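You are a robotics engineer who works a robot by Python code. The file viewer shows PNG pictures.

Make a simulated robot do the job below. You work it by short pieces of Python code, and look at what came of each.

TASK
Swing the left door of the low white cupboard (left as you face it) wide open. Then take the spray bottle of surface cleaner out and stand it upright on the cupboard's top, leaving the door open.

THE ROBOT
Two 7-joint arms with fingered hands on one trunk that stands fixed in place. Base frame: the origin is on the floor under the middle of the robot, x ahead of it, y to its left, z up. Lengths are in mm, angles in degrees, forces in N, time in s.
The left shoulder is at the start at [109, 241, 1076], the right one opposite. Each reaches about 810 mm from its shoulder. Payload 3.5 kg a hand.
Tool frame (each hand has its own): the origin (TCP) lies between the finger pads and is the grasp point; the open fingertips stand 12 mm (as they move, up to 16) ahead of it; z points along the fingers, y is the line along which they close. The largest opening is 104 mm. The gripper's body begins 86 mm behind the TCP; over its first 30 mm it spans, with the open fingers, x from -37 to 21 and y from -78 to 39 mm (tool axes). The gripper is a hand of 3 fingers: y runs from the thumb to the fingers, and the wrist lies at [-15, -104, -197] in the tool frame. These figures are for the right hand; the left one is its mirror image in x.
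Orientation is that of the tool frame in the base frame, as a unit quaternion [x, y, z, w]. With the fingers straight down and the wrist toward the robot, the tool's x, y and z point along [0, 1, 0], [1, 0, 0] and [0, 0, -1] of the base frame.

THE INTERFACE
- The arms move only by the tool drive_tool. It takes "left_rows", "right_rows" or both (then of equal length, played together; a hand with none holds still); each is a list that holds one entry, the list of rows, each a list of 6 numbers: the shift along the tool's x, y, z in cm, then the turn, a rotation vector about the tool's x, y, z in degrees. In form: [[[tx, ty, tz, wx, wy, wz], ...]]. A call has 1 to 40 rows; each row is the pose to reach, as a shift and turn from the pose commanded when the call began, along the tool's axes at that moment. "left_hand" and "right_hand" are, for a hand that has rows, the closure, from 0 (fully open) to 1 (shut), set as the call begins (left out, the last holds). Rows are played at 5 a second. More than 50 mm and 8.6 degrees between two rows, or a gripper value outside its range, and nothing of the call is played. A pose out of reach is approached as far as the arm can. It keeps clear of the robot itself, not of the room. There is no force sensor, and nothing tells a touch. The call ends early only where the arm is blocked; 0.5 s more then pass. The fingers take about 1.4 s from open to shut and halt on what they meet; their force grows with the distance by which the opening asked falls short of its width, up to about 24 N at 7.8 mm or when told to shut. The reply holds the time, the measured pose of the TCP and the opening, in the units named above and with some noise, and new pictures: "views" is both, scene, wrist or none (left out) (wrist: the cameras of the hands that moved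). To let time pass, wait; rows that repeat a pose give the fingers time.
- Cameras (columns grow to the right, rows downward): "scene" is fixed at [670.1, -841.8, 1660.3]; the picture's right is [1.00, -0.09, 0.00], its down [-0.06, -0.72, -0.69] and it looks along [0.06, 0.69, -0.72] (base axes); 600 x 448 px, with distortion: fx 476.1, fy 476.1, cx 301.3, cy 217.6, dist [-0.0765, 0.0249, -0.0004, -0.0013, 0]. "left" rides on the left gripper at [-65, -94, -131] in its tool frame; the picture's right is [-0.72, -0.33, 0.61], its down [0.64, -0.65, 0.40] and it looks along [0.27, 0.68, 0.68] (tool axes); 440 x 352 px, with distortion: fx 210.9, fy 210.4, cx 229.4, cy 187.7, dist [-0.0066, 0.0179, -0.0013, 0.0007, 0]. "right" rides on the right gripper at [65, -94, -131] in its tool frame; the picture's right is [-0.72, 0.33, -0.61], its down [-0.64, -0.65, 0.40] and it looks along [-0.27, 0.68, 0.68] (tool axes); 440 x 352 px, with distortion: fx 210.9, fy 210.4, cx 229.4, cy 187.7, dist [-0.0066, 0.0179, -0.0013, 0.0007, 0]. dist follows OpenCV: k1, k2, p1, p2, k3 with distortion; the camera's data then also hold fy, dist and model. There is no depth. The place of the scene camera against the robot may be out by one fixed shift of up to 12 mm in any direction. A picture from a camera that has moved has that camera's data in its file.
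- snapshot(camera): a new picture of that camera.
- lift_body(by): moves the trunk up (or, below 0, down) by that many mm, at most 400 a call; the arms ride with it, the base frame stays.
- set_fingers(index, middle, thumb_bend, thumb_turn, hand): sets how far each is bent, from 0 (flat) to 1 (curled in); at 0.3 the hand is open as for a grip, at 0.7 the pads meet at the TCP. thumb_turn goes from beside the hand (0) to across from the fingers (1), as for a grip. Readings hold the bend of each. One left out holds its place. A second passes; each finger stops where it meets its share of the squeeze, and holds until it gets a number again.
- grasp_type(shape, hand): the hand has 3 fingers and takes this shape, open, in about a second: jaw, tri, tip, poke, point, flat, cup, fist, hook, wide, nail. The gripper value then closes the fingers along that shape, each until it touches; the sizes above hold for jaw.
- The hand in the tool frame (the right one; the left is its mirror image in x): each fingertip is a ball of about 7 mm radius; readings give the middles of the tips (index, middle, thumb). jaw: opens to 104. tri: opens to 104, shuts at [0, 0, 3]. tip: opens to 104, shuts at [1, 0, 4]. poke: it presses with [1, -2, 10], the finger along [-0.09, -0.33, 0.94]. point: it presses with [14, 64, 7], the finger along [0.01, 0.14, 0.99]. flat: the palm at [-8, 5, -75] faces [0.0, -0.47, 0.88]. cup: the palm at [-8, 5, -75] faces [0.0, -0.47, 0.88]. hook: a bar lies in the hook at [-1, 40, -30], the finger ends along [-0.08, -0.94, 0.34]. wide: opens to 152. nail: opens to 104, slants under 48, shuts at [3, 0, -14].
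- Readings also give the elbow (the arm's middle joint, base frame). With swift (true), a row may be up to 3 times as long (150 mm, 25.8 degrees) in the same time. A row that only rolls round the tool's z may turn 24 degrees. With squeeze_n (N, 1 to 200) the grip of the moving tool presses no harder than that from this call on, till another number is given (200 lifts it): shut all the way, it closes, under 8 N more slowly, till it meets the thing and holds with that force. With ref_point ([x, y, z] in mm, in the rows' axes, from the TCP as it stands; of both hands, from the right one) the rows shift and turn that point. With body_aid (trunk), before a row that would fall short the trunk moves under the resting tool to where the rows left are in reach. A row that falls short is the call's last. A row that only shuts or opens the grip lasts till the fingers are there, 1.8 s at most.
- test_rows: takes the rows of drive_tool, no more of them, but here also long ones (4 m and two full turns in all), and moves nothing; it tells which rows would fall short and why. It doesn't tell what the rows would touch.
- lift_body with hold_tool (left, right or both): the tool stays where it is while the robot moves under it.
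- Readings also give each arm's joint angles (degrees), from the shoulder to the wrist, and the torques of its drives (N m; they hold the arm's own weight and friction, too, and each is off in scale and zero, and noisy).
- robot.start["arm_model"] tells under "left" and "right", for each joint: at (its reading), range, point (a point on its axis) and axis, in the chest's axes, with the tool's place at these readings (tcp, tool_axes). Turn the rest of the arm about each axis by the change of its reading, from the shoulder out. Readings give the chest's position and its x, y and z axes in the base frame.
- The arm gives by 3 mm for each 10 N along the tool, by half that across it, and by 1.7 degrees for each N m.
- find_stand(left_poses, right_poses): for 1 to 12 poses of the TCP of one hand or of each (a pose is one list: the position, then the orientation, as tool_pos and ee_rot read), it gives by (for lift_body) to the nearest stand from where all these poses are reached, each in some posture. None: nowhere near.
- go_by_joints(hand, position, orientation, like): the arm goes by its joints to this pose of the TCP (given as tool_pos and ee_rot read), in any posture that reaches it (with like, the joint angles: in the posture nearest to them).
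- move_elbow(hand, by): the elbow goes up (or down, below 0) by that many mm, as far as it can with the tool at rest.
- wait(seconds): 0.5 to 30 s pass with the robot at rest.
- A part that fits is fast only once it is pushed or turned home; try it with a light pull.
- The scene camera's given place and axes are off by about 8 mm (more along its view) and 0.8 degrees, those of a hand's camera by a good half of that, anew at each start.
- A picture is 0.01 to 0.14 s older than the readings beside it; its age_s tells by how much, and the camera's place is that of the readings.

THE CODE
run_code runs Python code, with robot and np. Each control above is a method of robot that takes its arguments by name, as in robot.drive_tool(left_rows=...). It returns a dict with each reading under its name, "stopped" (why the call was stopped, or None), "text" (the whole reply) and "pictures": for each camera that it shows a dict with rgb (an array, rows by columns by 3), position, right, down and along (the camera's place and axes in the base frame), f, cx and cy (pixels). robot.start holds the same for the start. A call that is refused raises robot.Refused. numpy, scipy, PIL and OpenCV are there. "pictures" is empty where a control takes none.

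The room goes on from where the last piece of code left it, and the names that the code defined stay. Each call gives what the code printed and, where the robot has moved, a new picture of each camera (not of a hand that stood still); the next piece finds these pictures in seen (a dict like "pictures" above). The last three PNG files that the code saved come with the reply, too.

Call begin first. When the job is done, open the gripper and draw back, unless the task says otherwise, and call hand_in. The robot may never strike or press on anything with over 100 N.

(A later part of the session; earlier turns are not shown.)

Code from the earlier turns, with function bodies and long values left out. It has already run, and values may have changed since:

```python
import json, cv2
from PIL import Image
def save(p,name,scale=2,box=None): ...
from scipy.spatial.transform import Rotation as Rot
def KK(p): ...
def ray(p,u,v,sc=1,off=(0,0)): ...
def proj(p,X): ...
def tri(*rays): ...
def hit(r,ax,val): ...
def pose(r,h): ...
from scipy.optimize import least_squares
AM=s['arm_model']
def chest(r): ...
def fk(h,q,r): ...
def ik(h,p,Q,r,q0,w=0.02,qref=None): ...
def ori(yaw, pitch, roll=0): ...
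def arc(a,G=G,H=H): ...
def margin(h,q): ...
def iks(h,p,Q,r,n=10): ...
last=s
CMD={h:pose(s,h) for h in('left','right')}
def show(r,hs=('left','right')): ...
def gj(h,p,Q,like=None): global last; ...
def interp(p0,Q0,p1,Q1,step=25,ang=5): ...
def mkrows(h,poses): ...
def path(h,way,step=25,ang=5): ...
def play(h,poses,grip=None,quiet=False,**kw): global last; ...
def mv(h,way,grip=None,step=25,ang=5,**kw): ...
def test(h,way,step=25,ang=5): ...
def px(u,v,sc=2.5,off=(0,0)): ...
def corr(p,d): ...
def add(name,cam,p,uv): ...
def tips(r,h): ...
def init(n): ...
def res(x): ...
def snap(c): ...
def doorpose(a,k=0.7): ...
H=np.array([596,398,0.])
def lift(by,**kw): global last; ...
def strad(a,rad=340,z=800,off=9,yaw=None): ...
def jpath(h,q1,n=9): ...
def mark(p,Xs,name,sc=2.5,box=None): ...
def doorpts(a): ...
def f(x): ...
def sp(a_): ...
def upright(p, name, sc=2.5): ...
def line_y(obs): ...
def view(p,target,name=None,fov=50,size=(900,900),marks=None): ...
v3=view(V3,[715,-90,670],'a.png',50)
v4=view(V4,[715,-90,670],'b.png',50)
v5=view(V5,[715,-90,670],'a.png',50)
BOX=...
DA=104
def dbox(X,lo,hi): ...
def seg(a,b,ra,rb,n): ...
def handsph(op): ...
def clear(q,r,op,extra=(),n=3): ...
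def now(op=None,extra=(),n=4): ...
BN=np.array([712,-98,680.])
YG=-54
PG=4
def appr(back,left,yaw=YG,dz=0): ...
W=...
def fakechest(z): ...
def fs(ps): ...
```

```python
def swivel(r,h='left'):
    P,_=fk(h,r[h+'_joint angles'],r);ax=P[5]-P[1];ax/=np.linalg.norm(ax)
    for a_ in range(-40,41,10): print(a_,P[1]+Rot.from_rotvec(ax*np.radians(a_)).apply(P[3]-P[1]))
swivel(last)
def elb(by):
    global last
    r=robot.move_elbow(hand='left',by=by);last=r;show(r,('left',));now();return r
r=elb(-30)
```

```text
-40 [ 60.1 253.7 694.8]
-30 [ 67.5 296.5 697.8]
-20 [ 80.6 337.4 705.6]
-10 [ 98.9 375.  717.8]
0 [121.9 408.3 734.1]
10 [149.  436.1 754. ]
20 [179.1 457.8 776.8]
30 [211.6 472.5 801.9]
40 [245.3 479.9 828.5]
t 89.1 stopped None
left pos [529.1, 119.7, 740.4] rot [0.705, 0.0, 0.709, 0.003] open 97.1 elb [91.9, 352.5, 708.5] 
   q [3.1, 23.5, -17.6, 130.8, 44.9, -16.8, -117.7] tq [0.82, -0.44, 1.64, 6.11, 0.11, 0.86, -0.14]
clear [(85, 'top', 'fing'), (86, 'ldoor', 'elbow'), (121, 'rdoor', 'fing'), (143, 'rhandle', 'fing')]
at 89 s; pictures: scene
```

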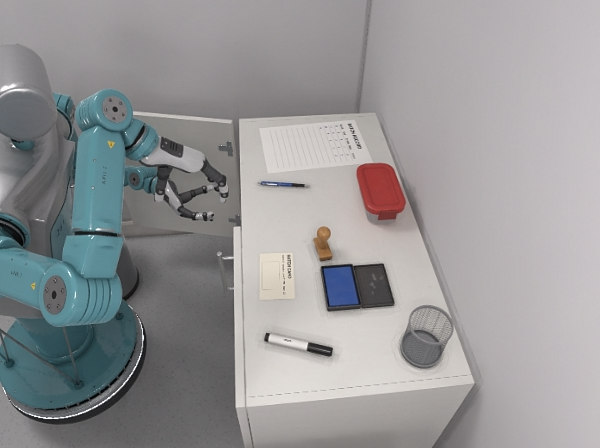

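```python
def ik2(p,Q,r,q0,ey,h='left'):
    rg=np.array(AM[h]['range'])
    def f(q):
        P,T=fk(h,q,r)
        return np.r_[P[-1]-p,np.degrees((T*Q.inv()).as_rotvec())*4,0.05*(P[3][1]-ey),0.002*(q-q0)]
    o_=least_squares(f,np.clip(q0,rg[:,0]+1,rg[:,1]-1),bounds=(rg[:,0],rg[:,1]),max_nfev=80)
    return o_.x,np.linalg.norm(f(o_.x)[:6])
q=np.array(last['left_joint angles'])
for pp,QQ in path('left',W[:2],step=20,ang=4):
    q,e=ik2(pp,QQ,last,q,320);P,_=fk('left',q,last);print(pp,q.round(),round(e,1),P[3].round(),clear(q,last,66,n=2))
fr=fakechest(915)
for pp,QQ in W[1:]:
    q,e=ik2(pp,QQ,fr,q,250);P,_=fk('left',q,fr);print(pp,q.round(),round(e,1),P[3].round(),clear(q,fr,66,n=3))
```

```text
[538.  115.5 734.8] [   4.   17.  -11.  128.   65.  -27. -139.] 0.0 [ 88. 320. 698.] [(83, 'top', 'fing'), (115, 'ldoor', 'elbow')]
[546.6 111.2 729. ] [   6.   16.  -10.  125.   72.  -31. -144.] 0.0 [102. 320. 696.] [(82, 'top', 'fing'), (110, 'ldoor', 'elbow')]
[555.3 107.  723.2] [   9.   16.   -9.  121.   77.  -35. -148.] 0.0 [116. 320. 694.] [(82, 'top', 'fing'), (106, 'ldoor', 'elbow')]
[564.  102.7 717.4] [  12.   16.   -9.  118.   82.  -39. -151.] 0.0 [132. 320. 692.] [(82, 'top', 'fing'), (102, 'ldoor', 'elbow')]
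[572.7  98.5 711.6] [  16.   16.   -9.  114.   86.  -44. -154.] 0.0 [149. 320. 692.] [(84, 'top', 'fing'), (98, 'ldoor', 'elbow')]
[581.3  94.2 705.8] [  19.   16.   -9.  109.   89.  -48. -156.] 0.0 [166. 320. 692.] [(85, 'top', 'fing'), (94, 'ldoor', 'elbow')]
[590.  90. 700.] [  23.   16.   -9.  104.   92.  -52. -158.] 0.0 [184. 320. 694.] [(85, 'ldoor', 'wrist'), (88, 'top', 'fing')]
[600.   79.2 698. ] [  27.   17.  -11.  100.   95.  -54. -161.] 0.0 [205. 320. 697.] [(83, 'rdoor', 'fing'), (84, 'ldoor', 'wrist')]
[610.   68.3 696. ] [  31.   17.  -13.   95.   98.  -56. -163.] 0.0 [226. 320. 702.] [(73, 'rdoor', 'fing'), (79, 'ldoor', 'elbow')]
[620.   57.5 694. ] [  36.   17.  -16.   89.  101.  -58. -166.] 0.0 [248. 320. 709.] [(63, 'rdoor', 'fing'), (64, 'top', 'wrist')]
[630.   46.7 692. ] [  40.   17.  -20.   83.  105.  -59. -169.] 0.0 [270. 320. 719.] [(50, 'top', 'wrist'), (53, 'rdoor', 'fing')]
[640.   35.8 690. ] [  45.   17.  -23.   76.  108.  -62. -172.] 0.1 [293. 315. 729.] [(38, 'top', 'wrist'), (44, 'rdoor', 'fing')]
[650.  25. 688.] [  47.    7.  -11.   69.   96.  -74. -172.] 2.2 [307. 270. 727.] [(29, 'top', 'wrist'), (35, 'rdoor', 'fing')]
[650.  25. 688.] [  48.    2.   -3.   92.   86.  -81. -154.] 0.0 [318. 250. 634.] [(31, 'top', 'wrist'), (36, 'rdoor', 'fing'), (46, 'shelf', 'cam')]
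[688.4 -34.8 680. ] [  64.    3.  -17.   67.   97.  -77. -165.] 0.0 [387. 250. 681.] [(11, 'rdoor', 'fing'), (34, 'top', 'wrist'), (38, 'shelf', 'cam')]
[704.1 -66.7 680. ] [  71.    5.  -30.   58.  108.  -69. -170.] 0.0 [411. 250. 705.] [(14, 'rdoor', 'fing'), (32, 'sponge', 'cam'), (34, 'top', 'wrist')]
[712. -98. 680.] [  74.   -0.  -30.   52.  106.  -68. -172.] 0.5 [421. 224. 717.] [(11, 'rdoor', 'palm'), (11, 'sponge', 'cam'), (34, 'top', 'wrist')]
at 89 s; pictures: none, as the robot has not moved
```

```python
def jclear(q1,op,n=11,extra=()):
    q0=np.array(last['left_joint angles'])
    for t in np.linspace(0,1,n):
        q=q0+(q1-q0)*t;P,T=fk('left',q,last);print(round(t,1),P[3].round(),P[7].round(),clear(q,last,op,extra,3))
pA,QA=np.array([535,110,715.]),ori(-12,PG,180)
qA,e=ik2(pA,QA,last,np.array([10,16,-10,120,-90,30,20.]),335);print(qA,e)
jclear(qA,97)
q=qA
for pp,QQ in W[:2]:
    q,e=ik2(pp,QQ,last,q,320);P,_=fk('left',q,last);print(pp,q.round(),round(e,1),P[3].round(),clear(q,last,66,n=2))
for pp,QQ in W[1:]:
    q,e=ik2(pp,QQ,fr,q,260);P,_=fk('left',q,fr);print(pp,q.round(),round(e,1),P[3].round(),clear(q,fr,66,n=3))
```

```text
[   6.    19.4   -9.5  124.  -102.1   34.8   34. ] 9.083622782552362e-05
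0.0 [ 88. 352. 709.] [530. 119. 741.] [(85, 'top', 'fing'), (86, 'ldoor', 'elbow'), (121, 'rdoor', 'fing')]
0.1 [ 89. 350. 708.] [544. 143. 752.] [(61, 'top', 'fing'), (87, 'ldoor', 'elbow'), (135, 'rdoor', 'fing')]
0.2 [ 91. 348. 707.] [552. 160. 769.] [(43, 'top', 'fing'), (88, 'ldoor', 'elbow'), (145, 'rdoor', 'fing')]
0.3 [ 92. 347. 706.] [555. 169. 788.] [(36, 'top', 'fing'), (89, 'ldoor', 'elbow'), (151, 'rdoor', 'fing')]
0.4 [ 93. 345. 705.] [553. 168. 804.] [(39, 'top', 'fing'), (90, 'ldoor', 'elbow'), (152, 'rdoor', 'fing')]
0.5 [ 95. 343. 704.] [549. 159. 814.] [(47, 'top', 'fing'), (91, 'ldoor', 'elbow'), (148, 'rdoor', 'fing')]
0.6 [ 96. 342. 704.] [544. 145. 815.] [(57, 'top', 'fing'), (92, 'ldoor', 'elbow'), (139, 'rdoor', 'fing')]
0.7 [ 97. 340. 703.] [539. 129. 806.] [(59, 'top', 'thumb'), (93, 'ldoor', 'elbow'), (127, 'rdoor', 'fing')]
0.8 [ 99. 338. 702.] [536. 114. 785.] [(62, 'top', 'thumb'), (94, 'ldoor', 'elbow'), (118, 'rdoor', 'fing')]
0.9 [100. 337. 701.] [534. 107. 753.] [(74, 'top', 'thumb'), (95, 'ldoor', 'elbow'), (114, 'rdoor', 'fing')]
1.0 [101. 335. 700.] [535. 110. 715.] [(96, 'ldoor', 'elbow'), (99, 'top', 'thumb'), (117, 'rdoor', 'fing')]
[590.  90. 700.] [ 23.  16.  -9. 104. -88.  52.  22.] 0.0 [184. 320. 694.] [(85, 'ldoor', 'wrist'), (88, 'top', 'fing')]
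[650.  25. 688.] [ 52.  18. -32.  68. -63.  62.   3.] 0.0 [320. 320. 747.] [(31, 'top', 'wrist'), (36, 'rdoor', 'fing')]
[650.  25. 688.] [ 49.   4.  -5.  92. -92.  79.  26.] 0.0 [319. 260. 635.] [(31, 'top', 'wrist'), (36, 'rdoor', 'fing'), (46, 'shelf', 'cam')]
[688.4 -34.8 680. ] [ 65.   6. -21.  67. -79.  75.  15.] 0.0 [389. 260. 684.] [(11, 'rdoor', 'fing'), (34, 'top', 'wrist'), (38, 'shelf', 'cam')]
[704.1 -66.7 680. ] [ 73.   7. -35.  58. -67.  66.   9.] 0.0 [415. 260. 710.] [(14, 'rdoor', 'fing'), (32, 'sponge', 'cam'), (34, 'top', 'wrist')]
[712. -98. 680.] [ 83.   8. -58.  51. -44.  57.   0.] 0.0 [441. 260. 746.] [(10, 'sponge', 'cam'), (11, 'rdoor', 'palm'), (34, 'top', 'wrist')]
at 89 s; pictures: none, as the robot has not moved
```

```python
r=gj('left',pA,QA,qA);now()
if r['stopped'] is None and r['left_joint angles'][5]>0:
    r=mv('left',[(np.array([562,100,708.]),ori(-18,PG,180))],grip=0.36,step=15,ang=3);now()
    if r['left_elbow'][1]<365:
        r=mv('left',[W[0]],step=15,ang=3);now()
```

```text
t 94.7 stopped None
left pos [535.4, 110.7, 715.1] rot [0.726, -0.08, 0.679, 0.072] open 97.1 elb [99.1, 334.6, 698.7] 
   q [6.3, 19.4, -9.6, 124.0, -102.3, 35.0, 34.2] tq [1.2, 0.32, 1.58, 5.67, 0.56, -0.6, -0.15]
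clear [(96, 'ldoor', 'elbow'), (97, 'top', 'thumb'), (115, 'rdoor', 'fing'), (136, 'rhandle', 'fing')]
t 95.8 stopped None
left pos [561.5, 99.5, 707.9] rot [0.722, -0.114, 0.674, 0.106] open 65.6 elb [143.3, 340.8, 696.4] 
   q [14.4, 20.5, -11.3, 115.4, -93.4, 39.5, 28.2] tq [2.79, 0.45, 1.86, 5.59, 0.48, -0.51, -0.08]
   err [-0.5 -0.5 -0.1] ang [ 0.  -0.1  0.1]
clear [(80, 'ldoor', 'elbow'), (91, 'top', 'thumb'), (109, 'rdoor', 'fing'), (140, 'rhandle', 'fing')]
t 97.0 stopped None
left pos [590.2, 91.2, 700.5] rot [0.713, -0.16, 0.667, 0.148] open 65.2 elb [187.1, 338.3, 699.3] 
   q [23.4, 20.3, -12.6, 104.3, -84.3, 47.4, 20.7] tq [4.08, 0.59, 2.23, 5.13, 0.74, -0.29, -0.14]
   err [0.2 1.2 0.5] ang [ 0.1 -0.2 -0.2]
clear [(71, 'ldoor', 'elbow'), (88, 'top', 'fing'), (95, 'rdoor', 'fing'), (125, 'shelf', 'cam')]
at 97 s; pictures: scene, left
```

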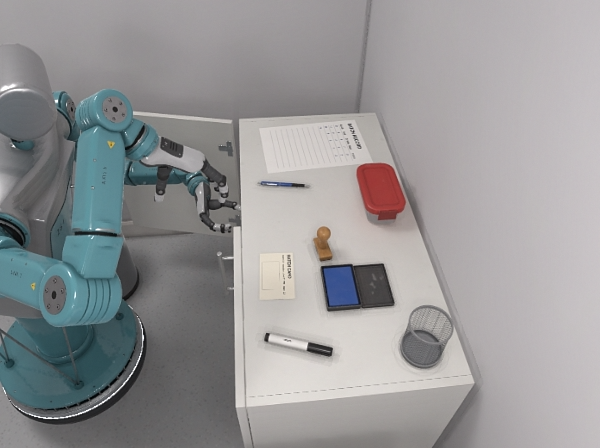

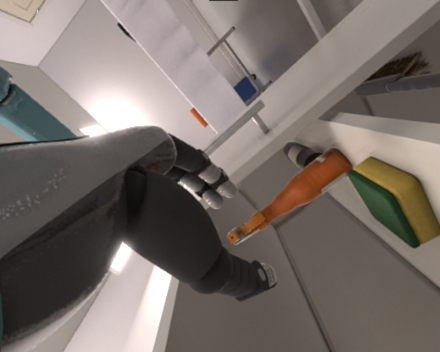

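```python
V6=snap('left')
r=mv('left',[(np.array([660,55,700.]),ori(-38,PG,180))],step=15,ang=3);now()
V7=snap('left')
v6=view(V6,[712,-98,670],'a.png',55);v7=view(V7,[712,-98,670],'b.png',60);view(V7,[800,-200,620],'c.png',90)
print(v6['position'],v7['position'])
```

```text
t 98.7 stopped None
left pos [660.1, 55.4, 700.0] rot [0.69, -0.239, 0.646, 0.222] open 65.2 elb [294.2, 312.4, 727.2] 
   q [45.6, 15.1, -17.8, 75.9, -76.0, 62.7, 10.4] tq [6.47, -0.23, 2.11, 5.42, 0.74, -0.29, -0.09]
   err [0.1 0.4 0. ] ang [-0.  -0.2 -0.1]
clear [(26, 'top', 'wrist'), (61, 'shelf', 'cam'), (65, 'rdoor', 'fing'), (69, 'ldoor', 'wrist')]
[507.  230.9 650. ] [611.4 210.8 649.5]
at 99 s; pictures: scene, left, a.png, b.png, c.png
```

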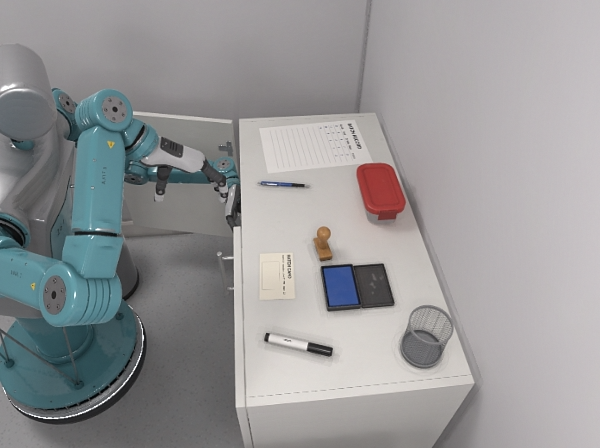

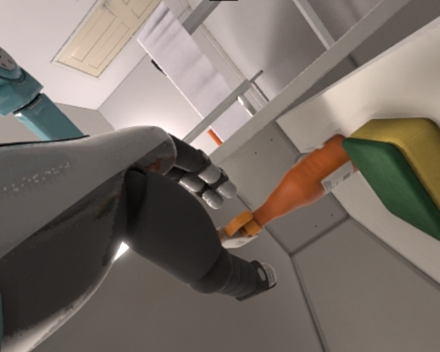

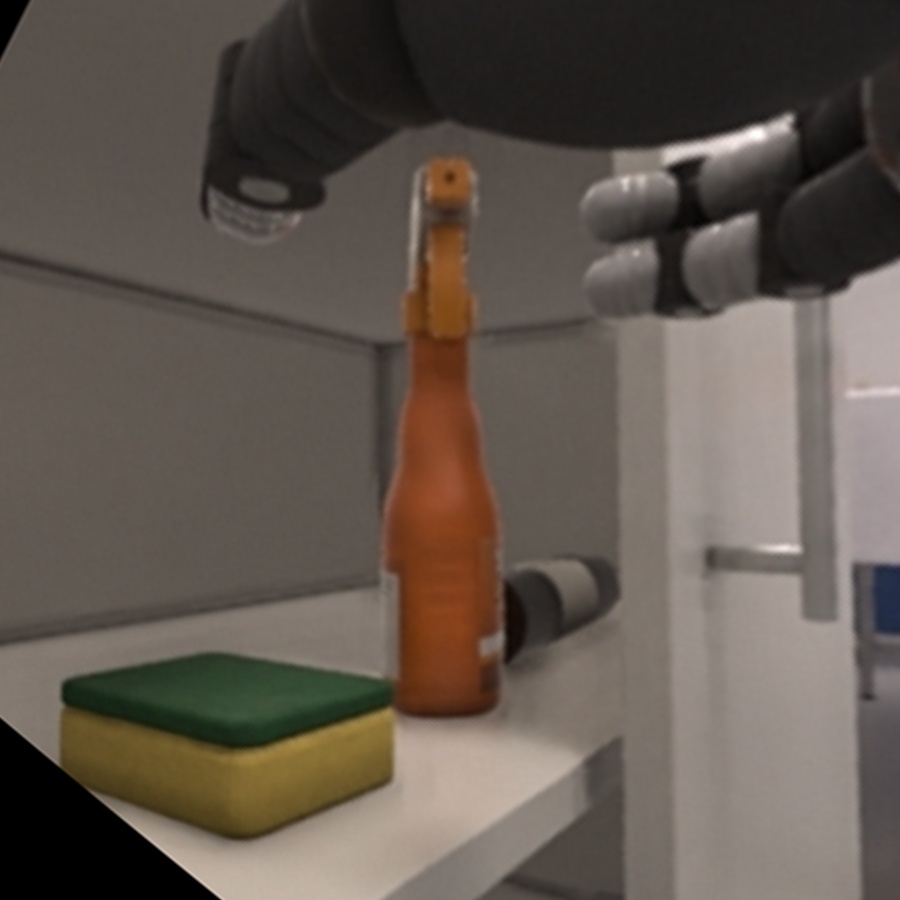

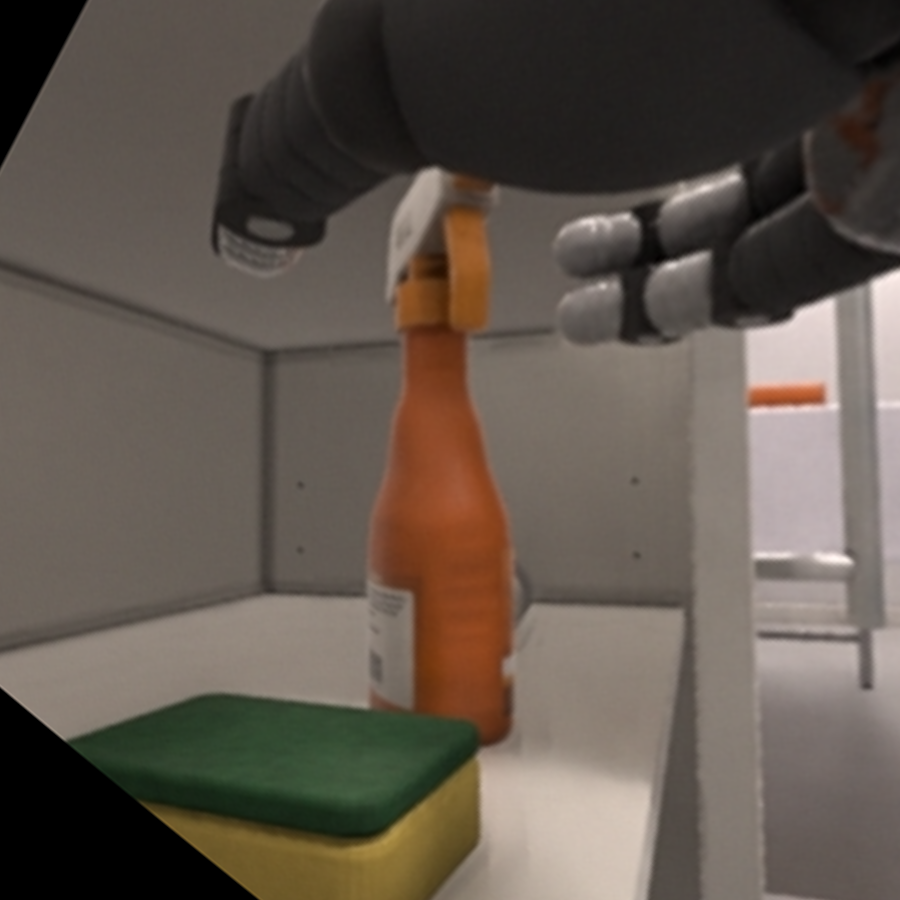

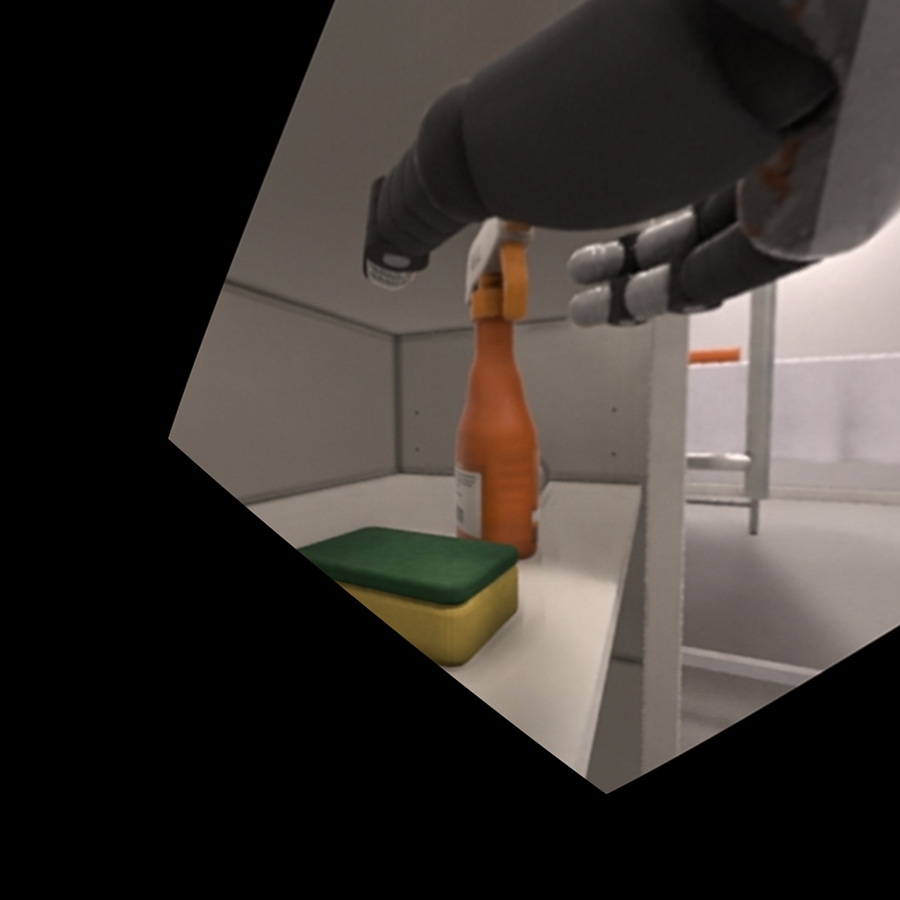

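```python
def tri2(obs):
    A=[];b=[]
    for p,u,v in obs:
        o_,d=ray(p,u,v);n=np.array([-d[1],d[0]]);n/=np.linalg.norm(n);A.append(n);b.append(n@o_[:2])
    A=np.array(A);x=np.linalg.lstsq(A,np.array(b),rcond=None)[0];return x,A@x-b
print('neck',*tri2([(v7,436,350),(v6,439,350),(v3,464,355),(v4,472,345),(v5,464,360)]))
print('nozzle',*tri(ray(v3,449,187),ray(v4,391,163),ray(v6,450,177),ray(v5,440,195)))
print('trig',*tri(ray(v3,455,348),ray(v4,419,338),ray(v6,449,337),ray(v7,471,331)))
print('door inner',*tri2([(v3,598,450),(v4,477,450),(v6,619,450),(v7,694,450),(v5,571,450)]))
print('door outer',*tri2([(v3,641,450),(v6,667,450),(v7,750,450),(v5,609,450)]))
def sil(obs,x0):
    def f(x):
        e=[]
        for p,u,v,sg in obs:
            o_,d=ray(p,u,v);n=np.array([-d[1],d[0]]);n/=np.linalg.norm(n)
            ax=np.array([np.cos(np.radians(-55.5)),np.sin(np.radians(-55.5))]);pe=np.array([-ax[1],ax[0]])
            w=np.sqrt((x[2]*(n@ax))**2+(x[3]*(n@pe))**2)
            e.append(n@(x[:2]-o_[:2])+sg*w)
        return e
    o_=least_squares(f,x0);return o_.x,o_.fun
print('body',*sil([(v7,369,560,1),(v7,513,560,-1),(v6,385,560,1),(v6,502,560,-1),(v3,406,560,1),(v3,522,560,-1),(v4,392,560,1)],[712,-98,40,24.]))
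print('z680',*sil([(v7,392,425,1),(v7,482,425,-1),(v6,399,428,1),(v6,482,428,-1),(v3,424,428,1),(v3,502,428,-1),(v4,426,425,1)],[712,-98,20,15.]))
for n,(u,v) in {'near':(365,830),'right':(478,735),'far':(212,697)}.items(): print(n,hit(ray(v7,u,v),2,587))
for n,(u,v) in {'near':(240,735),'right':(393,688),'far':(215,655),'left':(63,688)}.items(): print(n,hit(ray(v6,u,v),2,587))
print('top of head',hit(ray(v6,450,159),0,683),'bottom',hit(ray(v6,448,715),1,-66),'collar',hit(ray(v7,425,328),1,-84))
```

```text
neck [ 719.6 -102.6] [-0.2 -1.   1.3 -0.7  0.6]
nozzle [682.9 -53.  773. ] [0.4 1.3 1.8 0.6]
trig [693.6 -68.  713.5] [0.8 0.3 1.2 0.7]
door inner [614.3 -51.8] [ 0.1 -0.1 -0.3  0.1  0.3]
door outer [597.6 -51.5] [-0.  -0.2  0.1  0.2]
body [ 722.1 -108.9   56.6   26.5] [-0.4  1.3 -0.6 -0.2  0.5 -1.   0.6]
z680 [ 720.6 -104.6   25.7   18.4] [-0.   0.6 -1.3  0.1  1.3 -0.6  0.1]
near [673.7  71.5 587. ]
right [669.8   7.6 587. ]
far [760.8  -4.7 587. ]
near [675.6  64.5 587. ]
right [673.8  -1.6 587. ]
far [767.2 -11.9 587. ]
left [765.2  55.3 587. ]
top of head [683.  -51.5 781.5] bottom [693.  -66.  562.1] collar [718.1 -84.  719. ]
at 99 s; pictures: none, as the robot has not moved
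```

```python
BOX['rdoor']=([597,-492,290],[614.5,-51,818]);BOX['sponge']=([671,-12,556],[768,66,588])
r=mv('left',[(np.array([660,40,686.]),ori(-42,PG,180))],step=15,ang=3);now()
keep=CMD['left']
r=lift(-40,hold_tool='left');now()
if r['left_elbow'][1]<350:
    r=lift(-40,hold_tool='left');now()
print(keep[0],CMD['left'][0])
```

```text
t 99.5 stopped None
left pos [659.5, 40.4, 687.0] rot [0.68, -0.265, 0.638, 0.245] open 65.2 elb [311.7, 298.9, 734.0] 
   q [48.8, 13.0, -19.1, 68.1, -74.2, 67.1, 5.1] tq [7.36, -1.19, 2.0, 5.03, 0.86, -0.01, -0.1]
   err [-0.5  0.4  1. ] ang [ 0.  -0.4 -0.3]
clear [(33, 'top', 'wrist'), (44, 'shelf', 'cam'), (54, 'rdoor', 'fing'), (75, 'ldoor', 'wrist')]
t 100.9 stopped None
left pos [660.7, 40.2, 686.7] rot [0.681, -0.264, 0.638, 0.244] open 65.2 elb [312.5, 314.0, 689.3] 
   q [49.1, 15.9, -18.6, 81.9, -76.9, 64.7, 15.9] tq [6.76, -1.06, 2.71, 4.79, 0.9, -0.2, -0.15]
right pos [537.2, -182.3, 1011.8] rot [0.708, 0.707, 0.0, 0.0] open 103.7 elb [398.9, -414.5, 1036.6] 
   q [132.8, 39.8, -56.0, 110.5, 83.5, -115.1, 65.1] tq [9.94, -2.01, 4.31, -1.36, -0.36, 0.24, 0.08]
[148.0, 0.9, 951.3] [[0.9114, 0.0, -0.4114], [0.0, 1.0, 0.0], [0.4114, 0.0, 0.9114]] [-45.0, 709.0]
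clear [(31, 'top', 'wrist'), (46, 'shelf', 'cam'), (56, 'rdoor', 'fing'), (63, 'ldoor', 'elbow')]
t 102.3 stopped None
left pos [660.7, 39.1, 685.5] rot [0.681, -0.264, 0.638, 0.244] open 65.2 elb [325.5, 329.4, 650.9] 
   q [51.0, 18.5, -18.4, 92.9, -79.0, 62.8, 25.5] tq [6.08, -0.79, 2.85, 4.65, 0.85, -0.41, -0.16]
right pos [535.6, -181.7, 971.5] rot [0.708, 0.707, 0.0, 0.0] open 103.7 elb [406.8, -421.9, 1001.0] 
   q [138.0, 41.2, -56.4, 113.9, 87.1, -115.3, 68.3] tq [9.72, -2.57, 4.22, -2.15, -0.34, 0.17, 0.03]
[167.4, -0.3, 912.7] [[0.8854, 0.0, -0.4649], [0.0, 1.0, 0.0], [0.4649, 0.0, 0.8854]] [-5.0, 749.0]
clear [(32, 'top', 'wrist'), (45, 'shelf', 'cam'), (48, 'ldoor', 'elbow'), (54, 'rdoor', 'fing')]
[660.  40. 686.] [660.7  39.1 685.5]
at 102 s; pictures: scene, right, left
```

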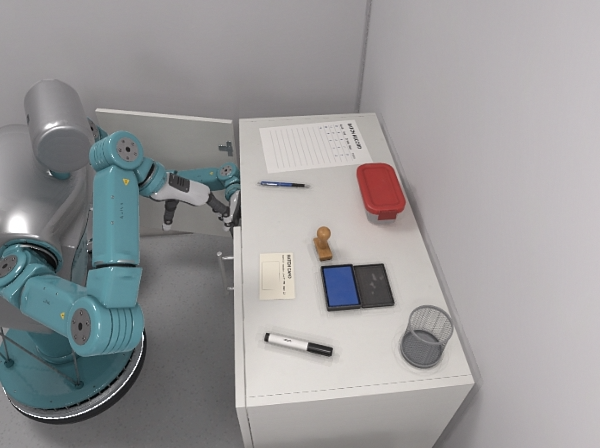

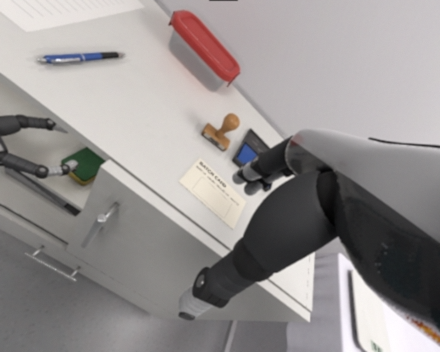

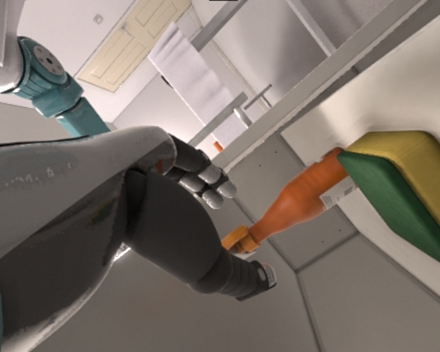

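```python
def overlay(p,name,sc,box,extra=()):
    im=Image.fromarray(p['rgb']).crop(box);im=np.array(im.resize((int(im.width*sc),int(im.height*sc)),Image.BICUBIC))
    P,T=pose(last,'left')
    for k,x,rr in list(handsph(last['left_opening']))+list(extra):
        X=P+T.apply(x);u,v=(proj(p,X)[0]-np.array(box[:2])+0.5)*sc-0.5
        cv2.circle(im,(int(u),int(v)),int(rr*p['f']/((X-p['position'])@p['along'])*sc),(255,0,0),1)
    Image.fromarray(im).save(name)
b=snap('right');overlay(b,'b.png',7,(0,90,140,220))
BN=np.array([719.5,-102.5,681.]);YG=-56;PG=5
def appr(back,left,yaw=None,dz=0,roll=0):
    return BN+Rot.from_euler('z',-54,degrees=True).apply([-back,left,dz]),ori(YG if yaw is None else yaw,PG,180+roll)
WA=[appr(120,28,-50),appr(85,22,-54),appr(55,16),appr(25,8),appr(0,0)]
test('left',WA,step=15,ang=3)
q=np.array(last['left_joint angles'])
for pp,QQ in WA:
    q,e=ik('left',pp,QQ,last,q,0.05,q);P,_=fk('left',q,last);print(pp,q.round(),round(e,1),P[3].round(),clear(q,last,65,n=3))
```

```text
every row is in reach
left fingertips at the last pose, as now bent (base frame): [[688.0, -127.0, 675.0], [689.0, -128.0, 692.0], [754.0, -81.0, 681.0]]
[671.6  11.  681. ] [ 59.  15. -23.  80. -75.  69.  20.] 0.0 [362. 309. 668.] [(30, 'top', 'wrist'), (36, 'rdoor', 'fing'), (41, 'shelf', 'cam')]
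[687.3 -20.8 681. ] [ 67.  11. -27.  69. -73.  72.  16.] 0.0 [392. 285. 687.] [(21, 'rdoor', 'fing'), (30, 'top', 'wrist'), (41, 'shelf', 'cam')]
[700.1 -48.6 681. ] [ 72.   7. -30.  59. -71.  72.  12.] 0.0 [413. 264. 705.] [(19, 'rdoor', 'fing'), (30, 'top', 'wrist'), (41, 'shelf', 'cam')]
[711.3 -77.6 681. ] [ 76.   3. -33.  52. -69.  70.   8.] 0.0 [427. 241. 721.] [(20, 'rdoor', 'fing'), (25, 'sponge', 'cam'), (30, 'top', 'wrist')]
[ 719.5 -102.5  681. ] [ 80.  -1. -36.  44. -67.  69.   5.] 0.0 [438. 220. 737.] [(12, 'sponge', 'cam'), (19, 'rdoor', 'palm'), (30, 'top', 'wrist')]
at 102 s; pictures: scene, b.png
```

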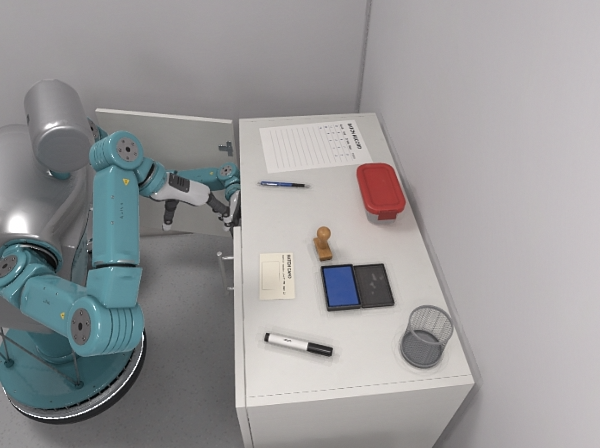

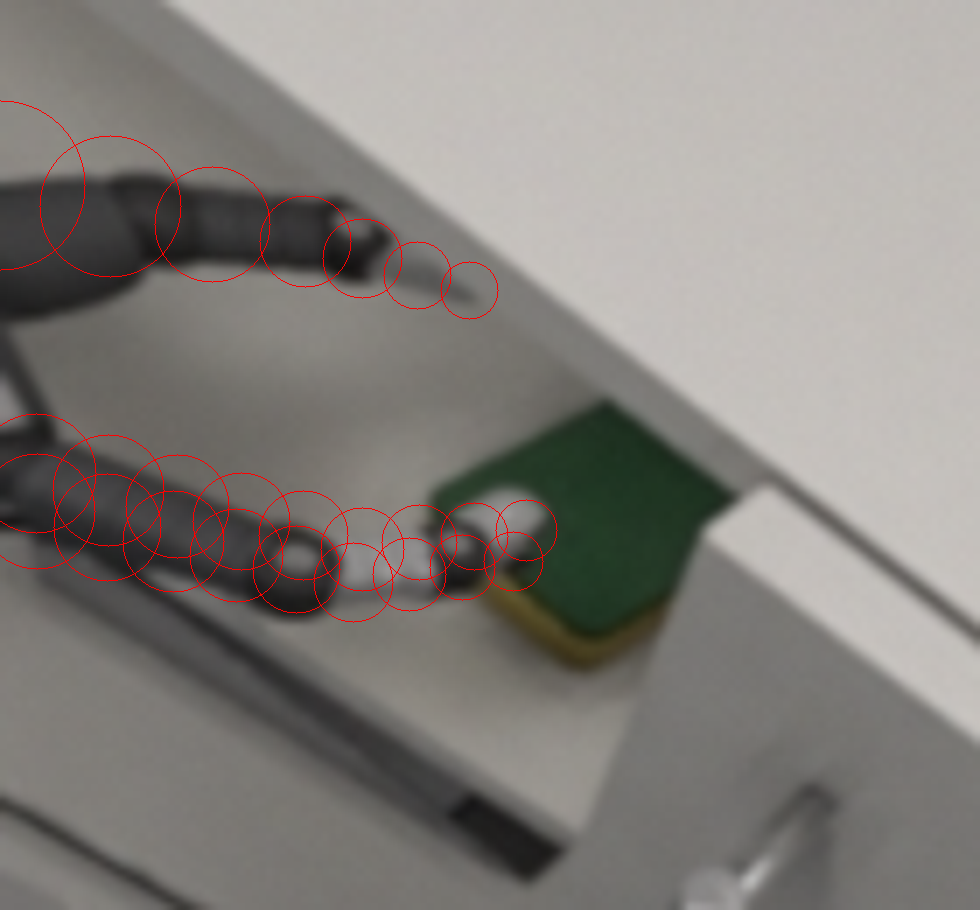

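```python
def handsph(op):
    yt=op/2+7;o=[];ym=0.62*yt+25
    for x in(-6,11):
        o+=[('fing',)+k for k in seg([x,yt,4],[x,(yt+ym)/2+2,-12],8,9,3)+seg([x,(yt+ym)/2+2,-12],[x,ym,-38],9,10,4)+seg([x,ym,-38],[x,31,-82],10,13,6)]
    o+=[('thumb',)+k for k in seg([0,-yt,2],[0,-yt-8,-25],8,12,4)+seg([0,-yt-8,-25],[0,-45,-80],12,20,4)]
    o+=[('palm',)+k for k in seg([5,12,-100],[8,-45,-120],27,32,4)+seg([15,-65,-145],[15,-90,-178],38,38,2)]
    o+=[('cam',np.array([-70,-103,-140.]),25)]
    return o
r=mv('left',WA[:2],step=12,ang=3);now()
r=mv('left',WA[2:3],step=10,ang=3);now()
V8=snap('left');v8=view(V8,BN,'a.png',75,marks=[BN,BN+[0,0,30],[682.9,-53,773],[614.3,-51.8,680]]);b=snap('right');overlay(b,'b.png',7,(0,90,140,220))
```

```text
t 104.0 stopped None
left pos [686.2, -19.0, 681.4] rot [0.657, -0.335, 0.601, 0.308] open 65.2 elb [390.4, 285.7, 682.0] 
   q [66.6, 11.6, -27.2, 70.1, -72.5, 71.4, 16.5] tq [7.89, -1.51, 2.86, 5.14, 0.77, -0.39, -0.08]
   err [-1.1  1.8  0.4] ang [-0.   0.1 -0.1]
clear [(20, 'rdoor', 'fing'), (30, 'top', 'wrist'), (41, 'shelf', 'cam'), (59, 'rhandle', 'fing')]
t 105.2 stopped None
left pos [700.6, -48.4, 681.6] rot [0.651, -0.343, 0.597, 0.317] open 65.2 elb [412.7, 262.4, 700.2] 
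   q [71.4, 6.7, -28.7, 60.8, -72.5, 72.4, 12.8] tq [8.83, -2.31, 2.48, 5.11, 0.81, -0.33, -0.08]
   err [0.5 0.2 0.6] ang [-0.2  0.1  0.3]
clear [(13, 'rdoor', 'fing'), (30, 'top', 'wrist'), (41, 'shelf', 'cam'), (48, 'sponge', 'cam')]
at 105 s; pictures: scene, left, a.png, b.png
```

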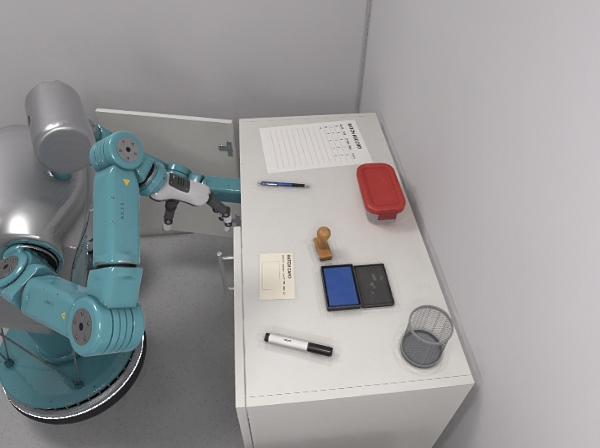

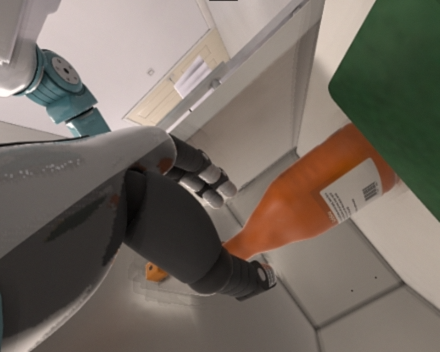

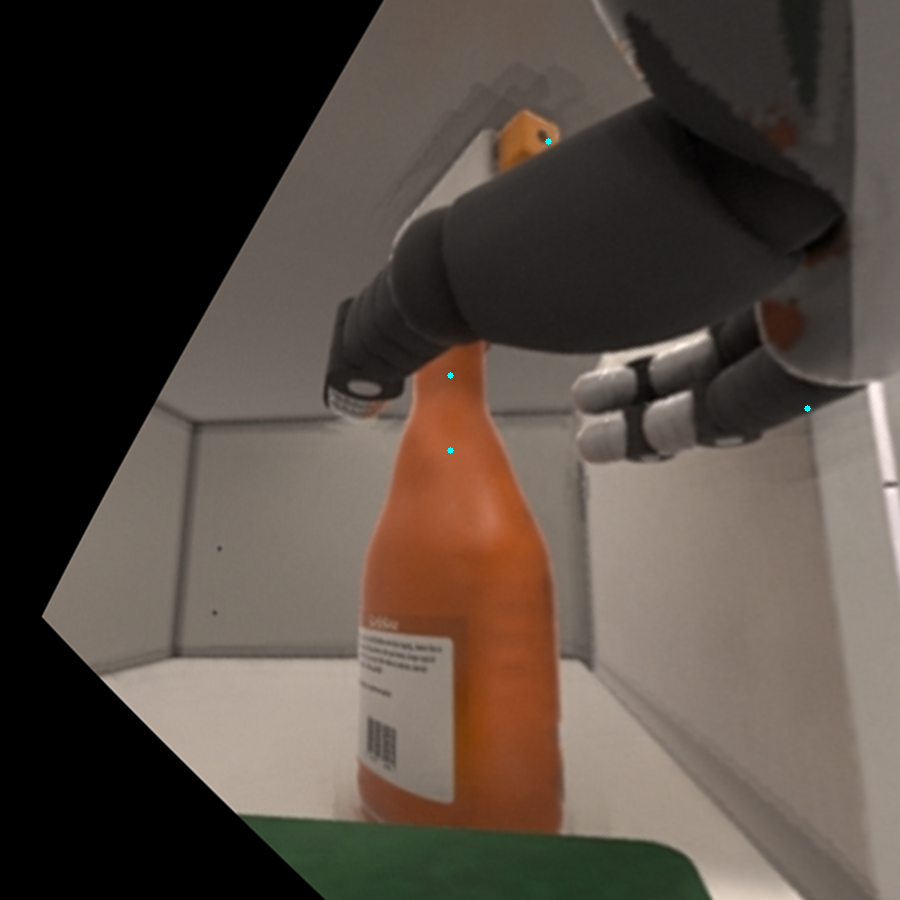

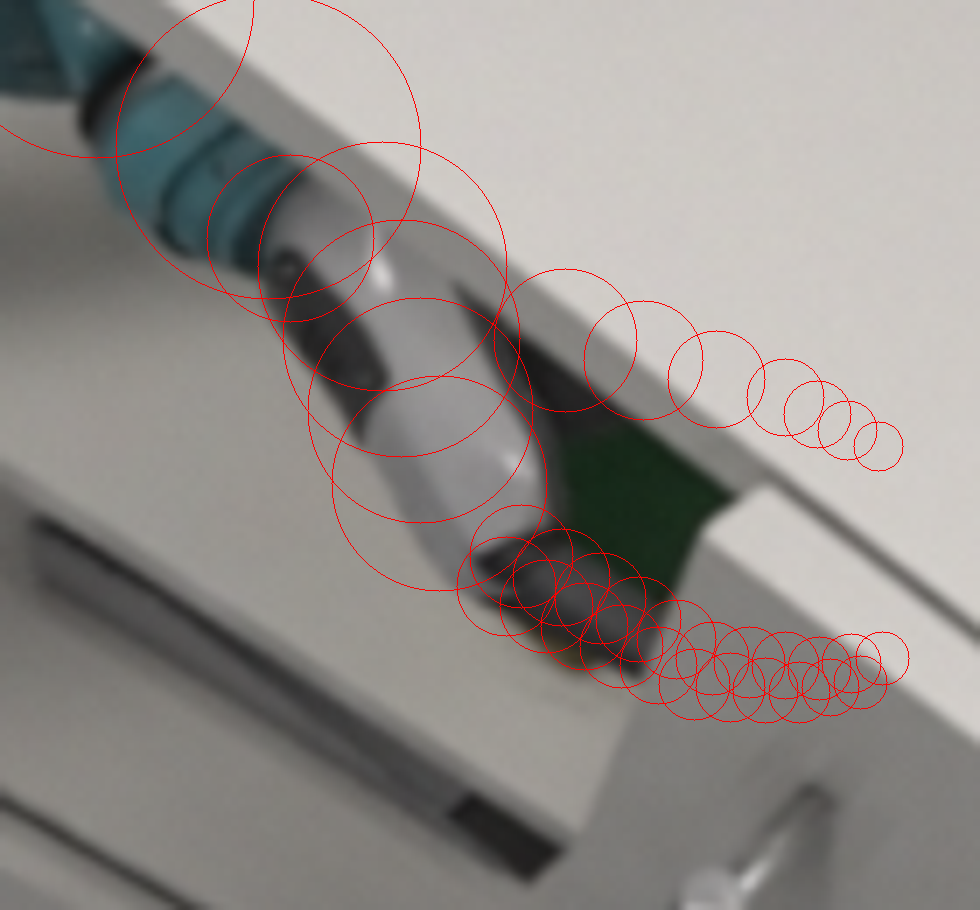

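```python
print('body',*sil([(v8,363,600,1),(v8,554,600,-1),(v7,369,560,1),(v7,513,560,-1),(v6,385,560,1),(v6,502,560,-1),(v3,406,560,1),(v3,522,560,-1),(v4,392,560,1)],[712,-98,40,24.]))
print('z680',*sil([(v8,399,450,1),(v8,505,450,-1),(v7,392,425,1),(v7,482,425,-1),(v6,399,428,1),(v6,482,428,-1),(v3,424,428,1),(v3,502,428,-1),(v4,426,425,1)],[712,-98,20,15.]))
r=mv('left',[appr(25,10),appr(8,4),appr(0,0)],step=8,ang=3);now()
V9=snap('left');v9=view(V9,BN,'a.png',80,marks=[BN,BN+[0,0,30],[682.9,-53,773],[614.3,-51.8,680]]);b=snap('right');overlay(b,'b.png',7,(0,90,140,220))
```

```text
body [ 720.7 -106.5   52.    26.6] [ 0.3 -0.3 -1.   1.4 -0.3 -0.3  0.9 -0.7  0.2]
z680 [ 719.8 -103.6   24.8   18.3] [ 0.3  0.5 -0.5  0.2 -1.5 -0.   1.4 -0.6  0.4]
t 107.3 stopped None
left pos [719.5, -100.4, 680.5] rot [0.652, -0.343, 0.598, 0.316] open 65.2 elb [433.3, 217.2, 729.5] 
   q [78.1, -1.8, -30.4, 46.1, -73.1, 70.3, 7.0] tq [9.24, -3.34, 2.11, 5.35, 0.79, -0.2, -0.08]
   err [ 0.   2.1 -0.5] ang [-0.1  0.   0.4]
clear [(11, 'sponge', 'cam'), (19, 'rdoor', 'palm'), (31, 'top', 'wrist'), (40, 'shelf', 'cam')]
at 107 s; pictures: scene, left, a.png, b.png
```

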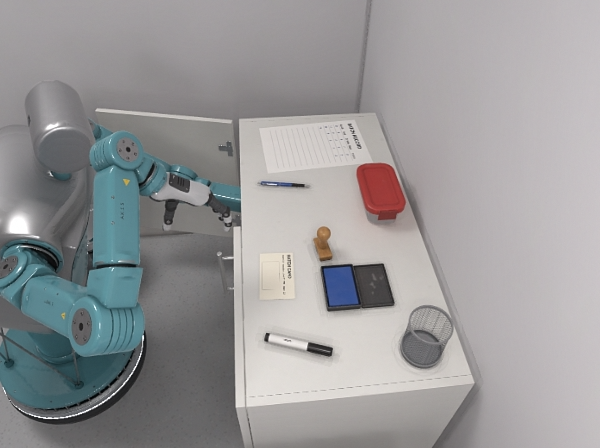

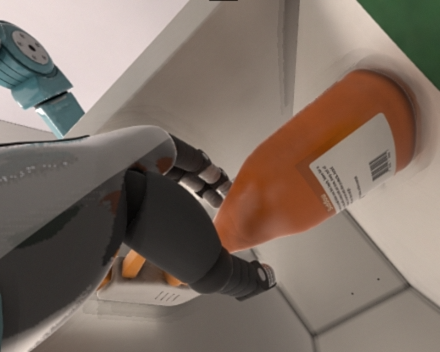

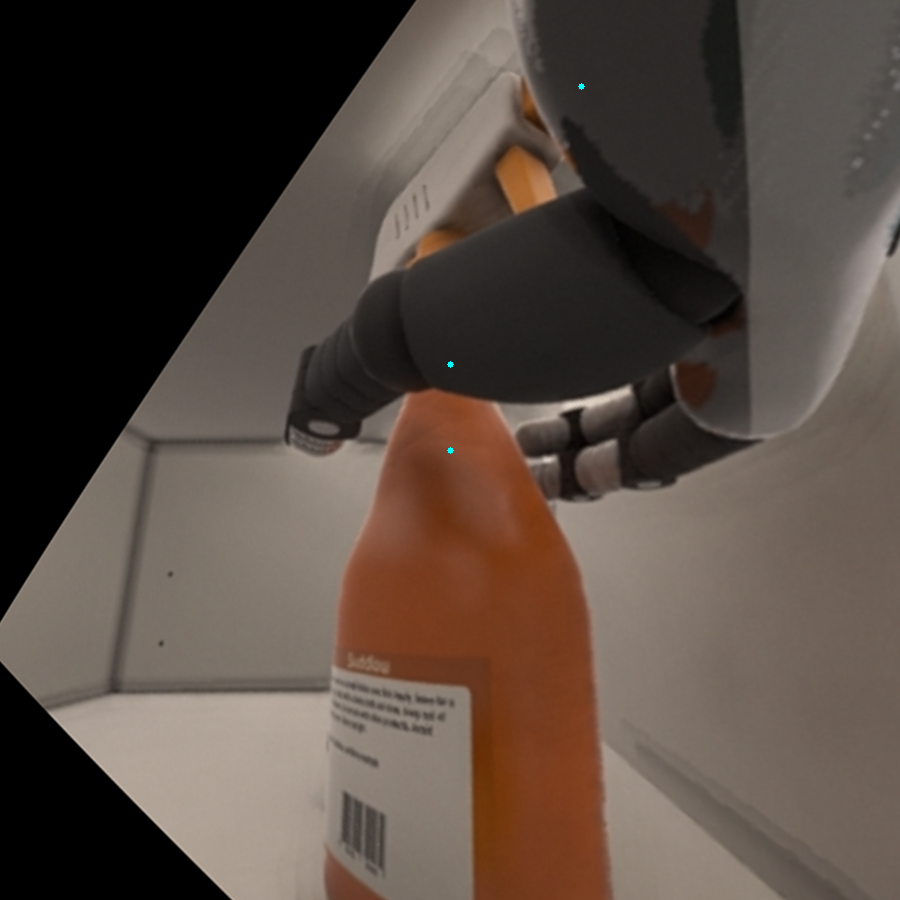

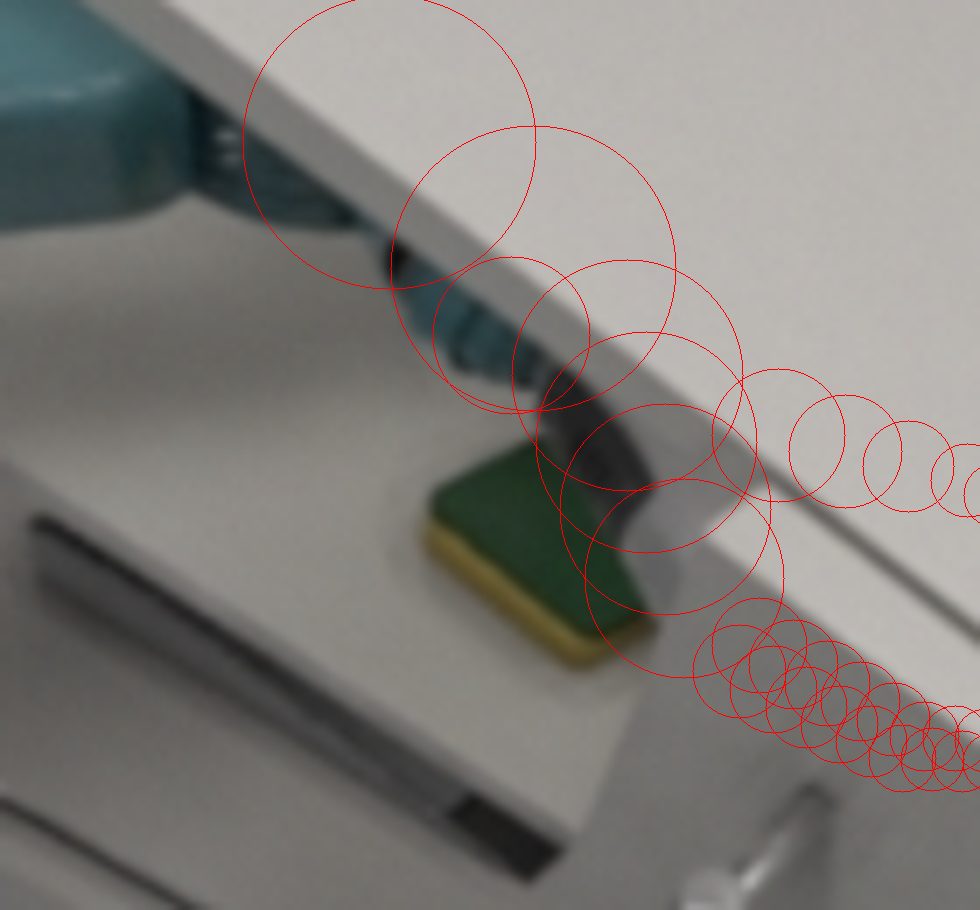

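```python
r=mv('left',[appr(-3,-1)],quiet=True)
tq0=np.array(r['left_joint torques'])
r=play('left',[CMD['left']]*2,grip=0.56,quiet=True);print(r['left_opening'],r['left_fingertips'])
r=play('left',[CMD['left']]*3,grip=1.0,squeeze_n=20);print(r['left_fingertips'],r['left_bend'])
V10=snap('left');v10=view(V10,BN,'a.png',80,marks=[BN,BN+[0,0,30],[682.9,-53,773],[614.3,-51.8,680]])
```

```text
err [-1.6  1.1  0.8] ang [-0.1  0.   0.4]
   err [-1.6  1.  -0.1] ang [-0.1  0.2  0.4]
45.7 [[-5.6, 29.8, 3.8], [10.6, 30.0, 3.7], [0.2, -31.2, 2.9]]
t 110.8 stopped None
left pos [719.2, -104.7, 681.1] rot [0.653, -0.343, 0.597, 0.316] open 27.6 elb [438.2, 216.7, 734.7] 
   q [79.3, -1.4, -33.7, 44.3, -69.6, 69.0, 5.7] tq [9.27, -3.05, 2.3, 4.65, 0.7, 0.04, -0.08]
   err [-1.3  0.8  0.1] ang [-0.1  0.2  0.4]
[[-5.9, 21.0, 3.4], [11.5, 16.9, 3.2], [-0.5, -23.2, 2.7]] [0.6, 0.63, 0.58, 1.0]
at 111 s; pictures: scene, left, a.png
```

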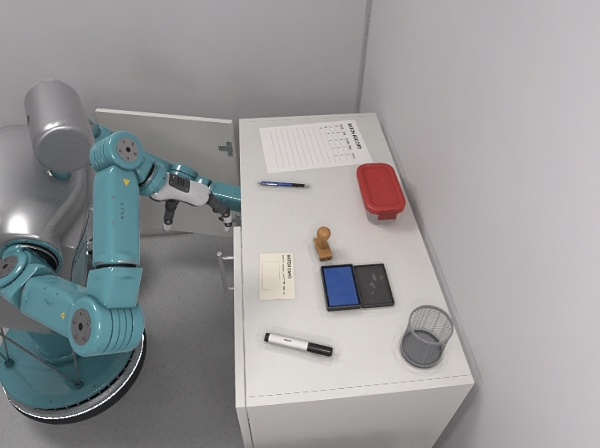

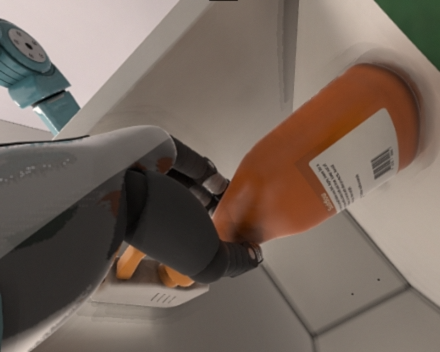

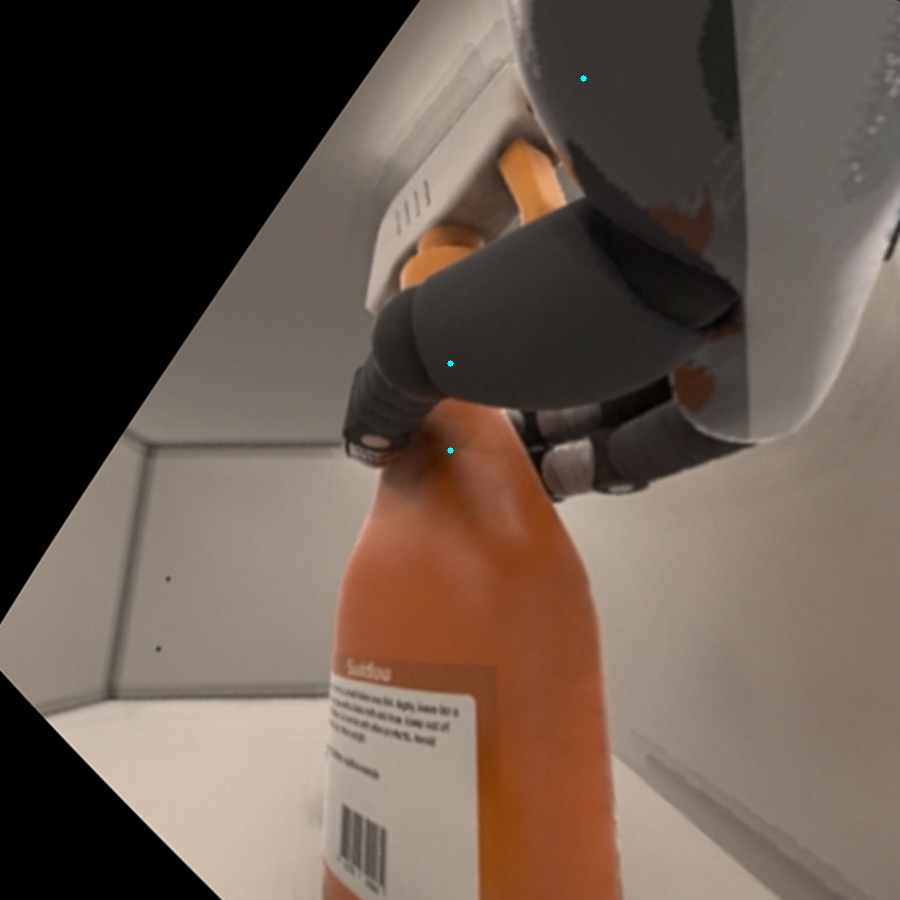

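```python
GP=pose(last,'left');GC=CMD['left']
p,Q=GC
r=play('left',[(p+[0,0,d],Q) for d in (3,6,9,10.5)]);print(r['left_fingertips'])
V11=snap('left')
Image.fromarray(np.hstack([V10['rgb'],V11['rgb']])).resize((1760,704),Image.BICUBIC).save('a.png')
def slip(A,B):
    g=lambda p:cv2.cvtColor(p['rgb'],cv2.COLOR_RGB2GRAY)
    P_=np.array([[[379,165]],[[311,168]],[[381,115]],[[335,208]]],np.float32)
    n,st,er=cv2.calcOpticalFlowPyrLK(g(A),g(B),P_,None,winSize=(21,21),maxLevel=2)
    print('slip px',(n-P_)[:,0].tolist() and np.round((n-P_)[:,0],1).tolist())
slip(V10,V11)
```

```text
t 112.0 stopped None
left pos [721.4, -103.8, 690.7] rot [0.653, -0.343, 0.597, 0.316] open 25.7 elb [437.1, 221.0, 736.3] 
   q [79.6, -0.8, -33.9, 46.5, -69.7, 68.6, 7.8] tq [10.89, -4.11, 3.51, 5.94, 1.49, -0.14, -0.25]
   err [ 0.9  1.7 -0.8] ang [-0.1  0.2  0.4]
[[-5.9, 20.0, 3.7], [9.8, 13.8, 1.9], [-1.5, -19.5, 1.5]]
slip px [[10.100000381469727, 6.199999809265137], [21.799999237060547, -1.399999976158142], [19.799999237060547, 10.100000381469727], [8.600000381469727, -1.399999976158142]]
at 112 s; pictures: scene, left, a.png
```

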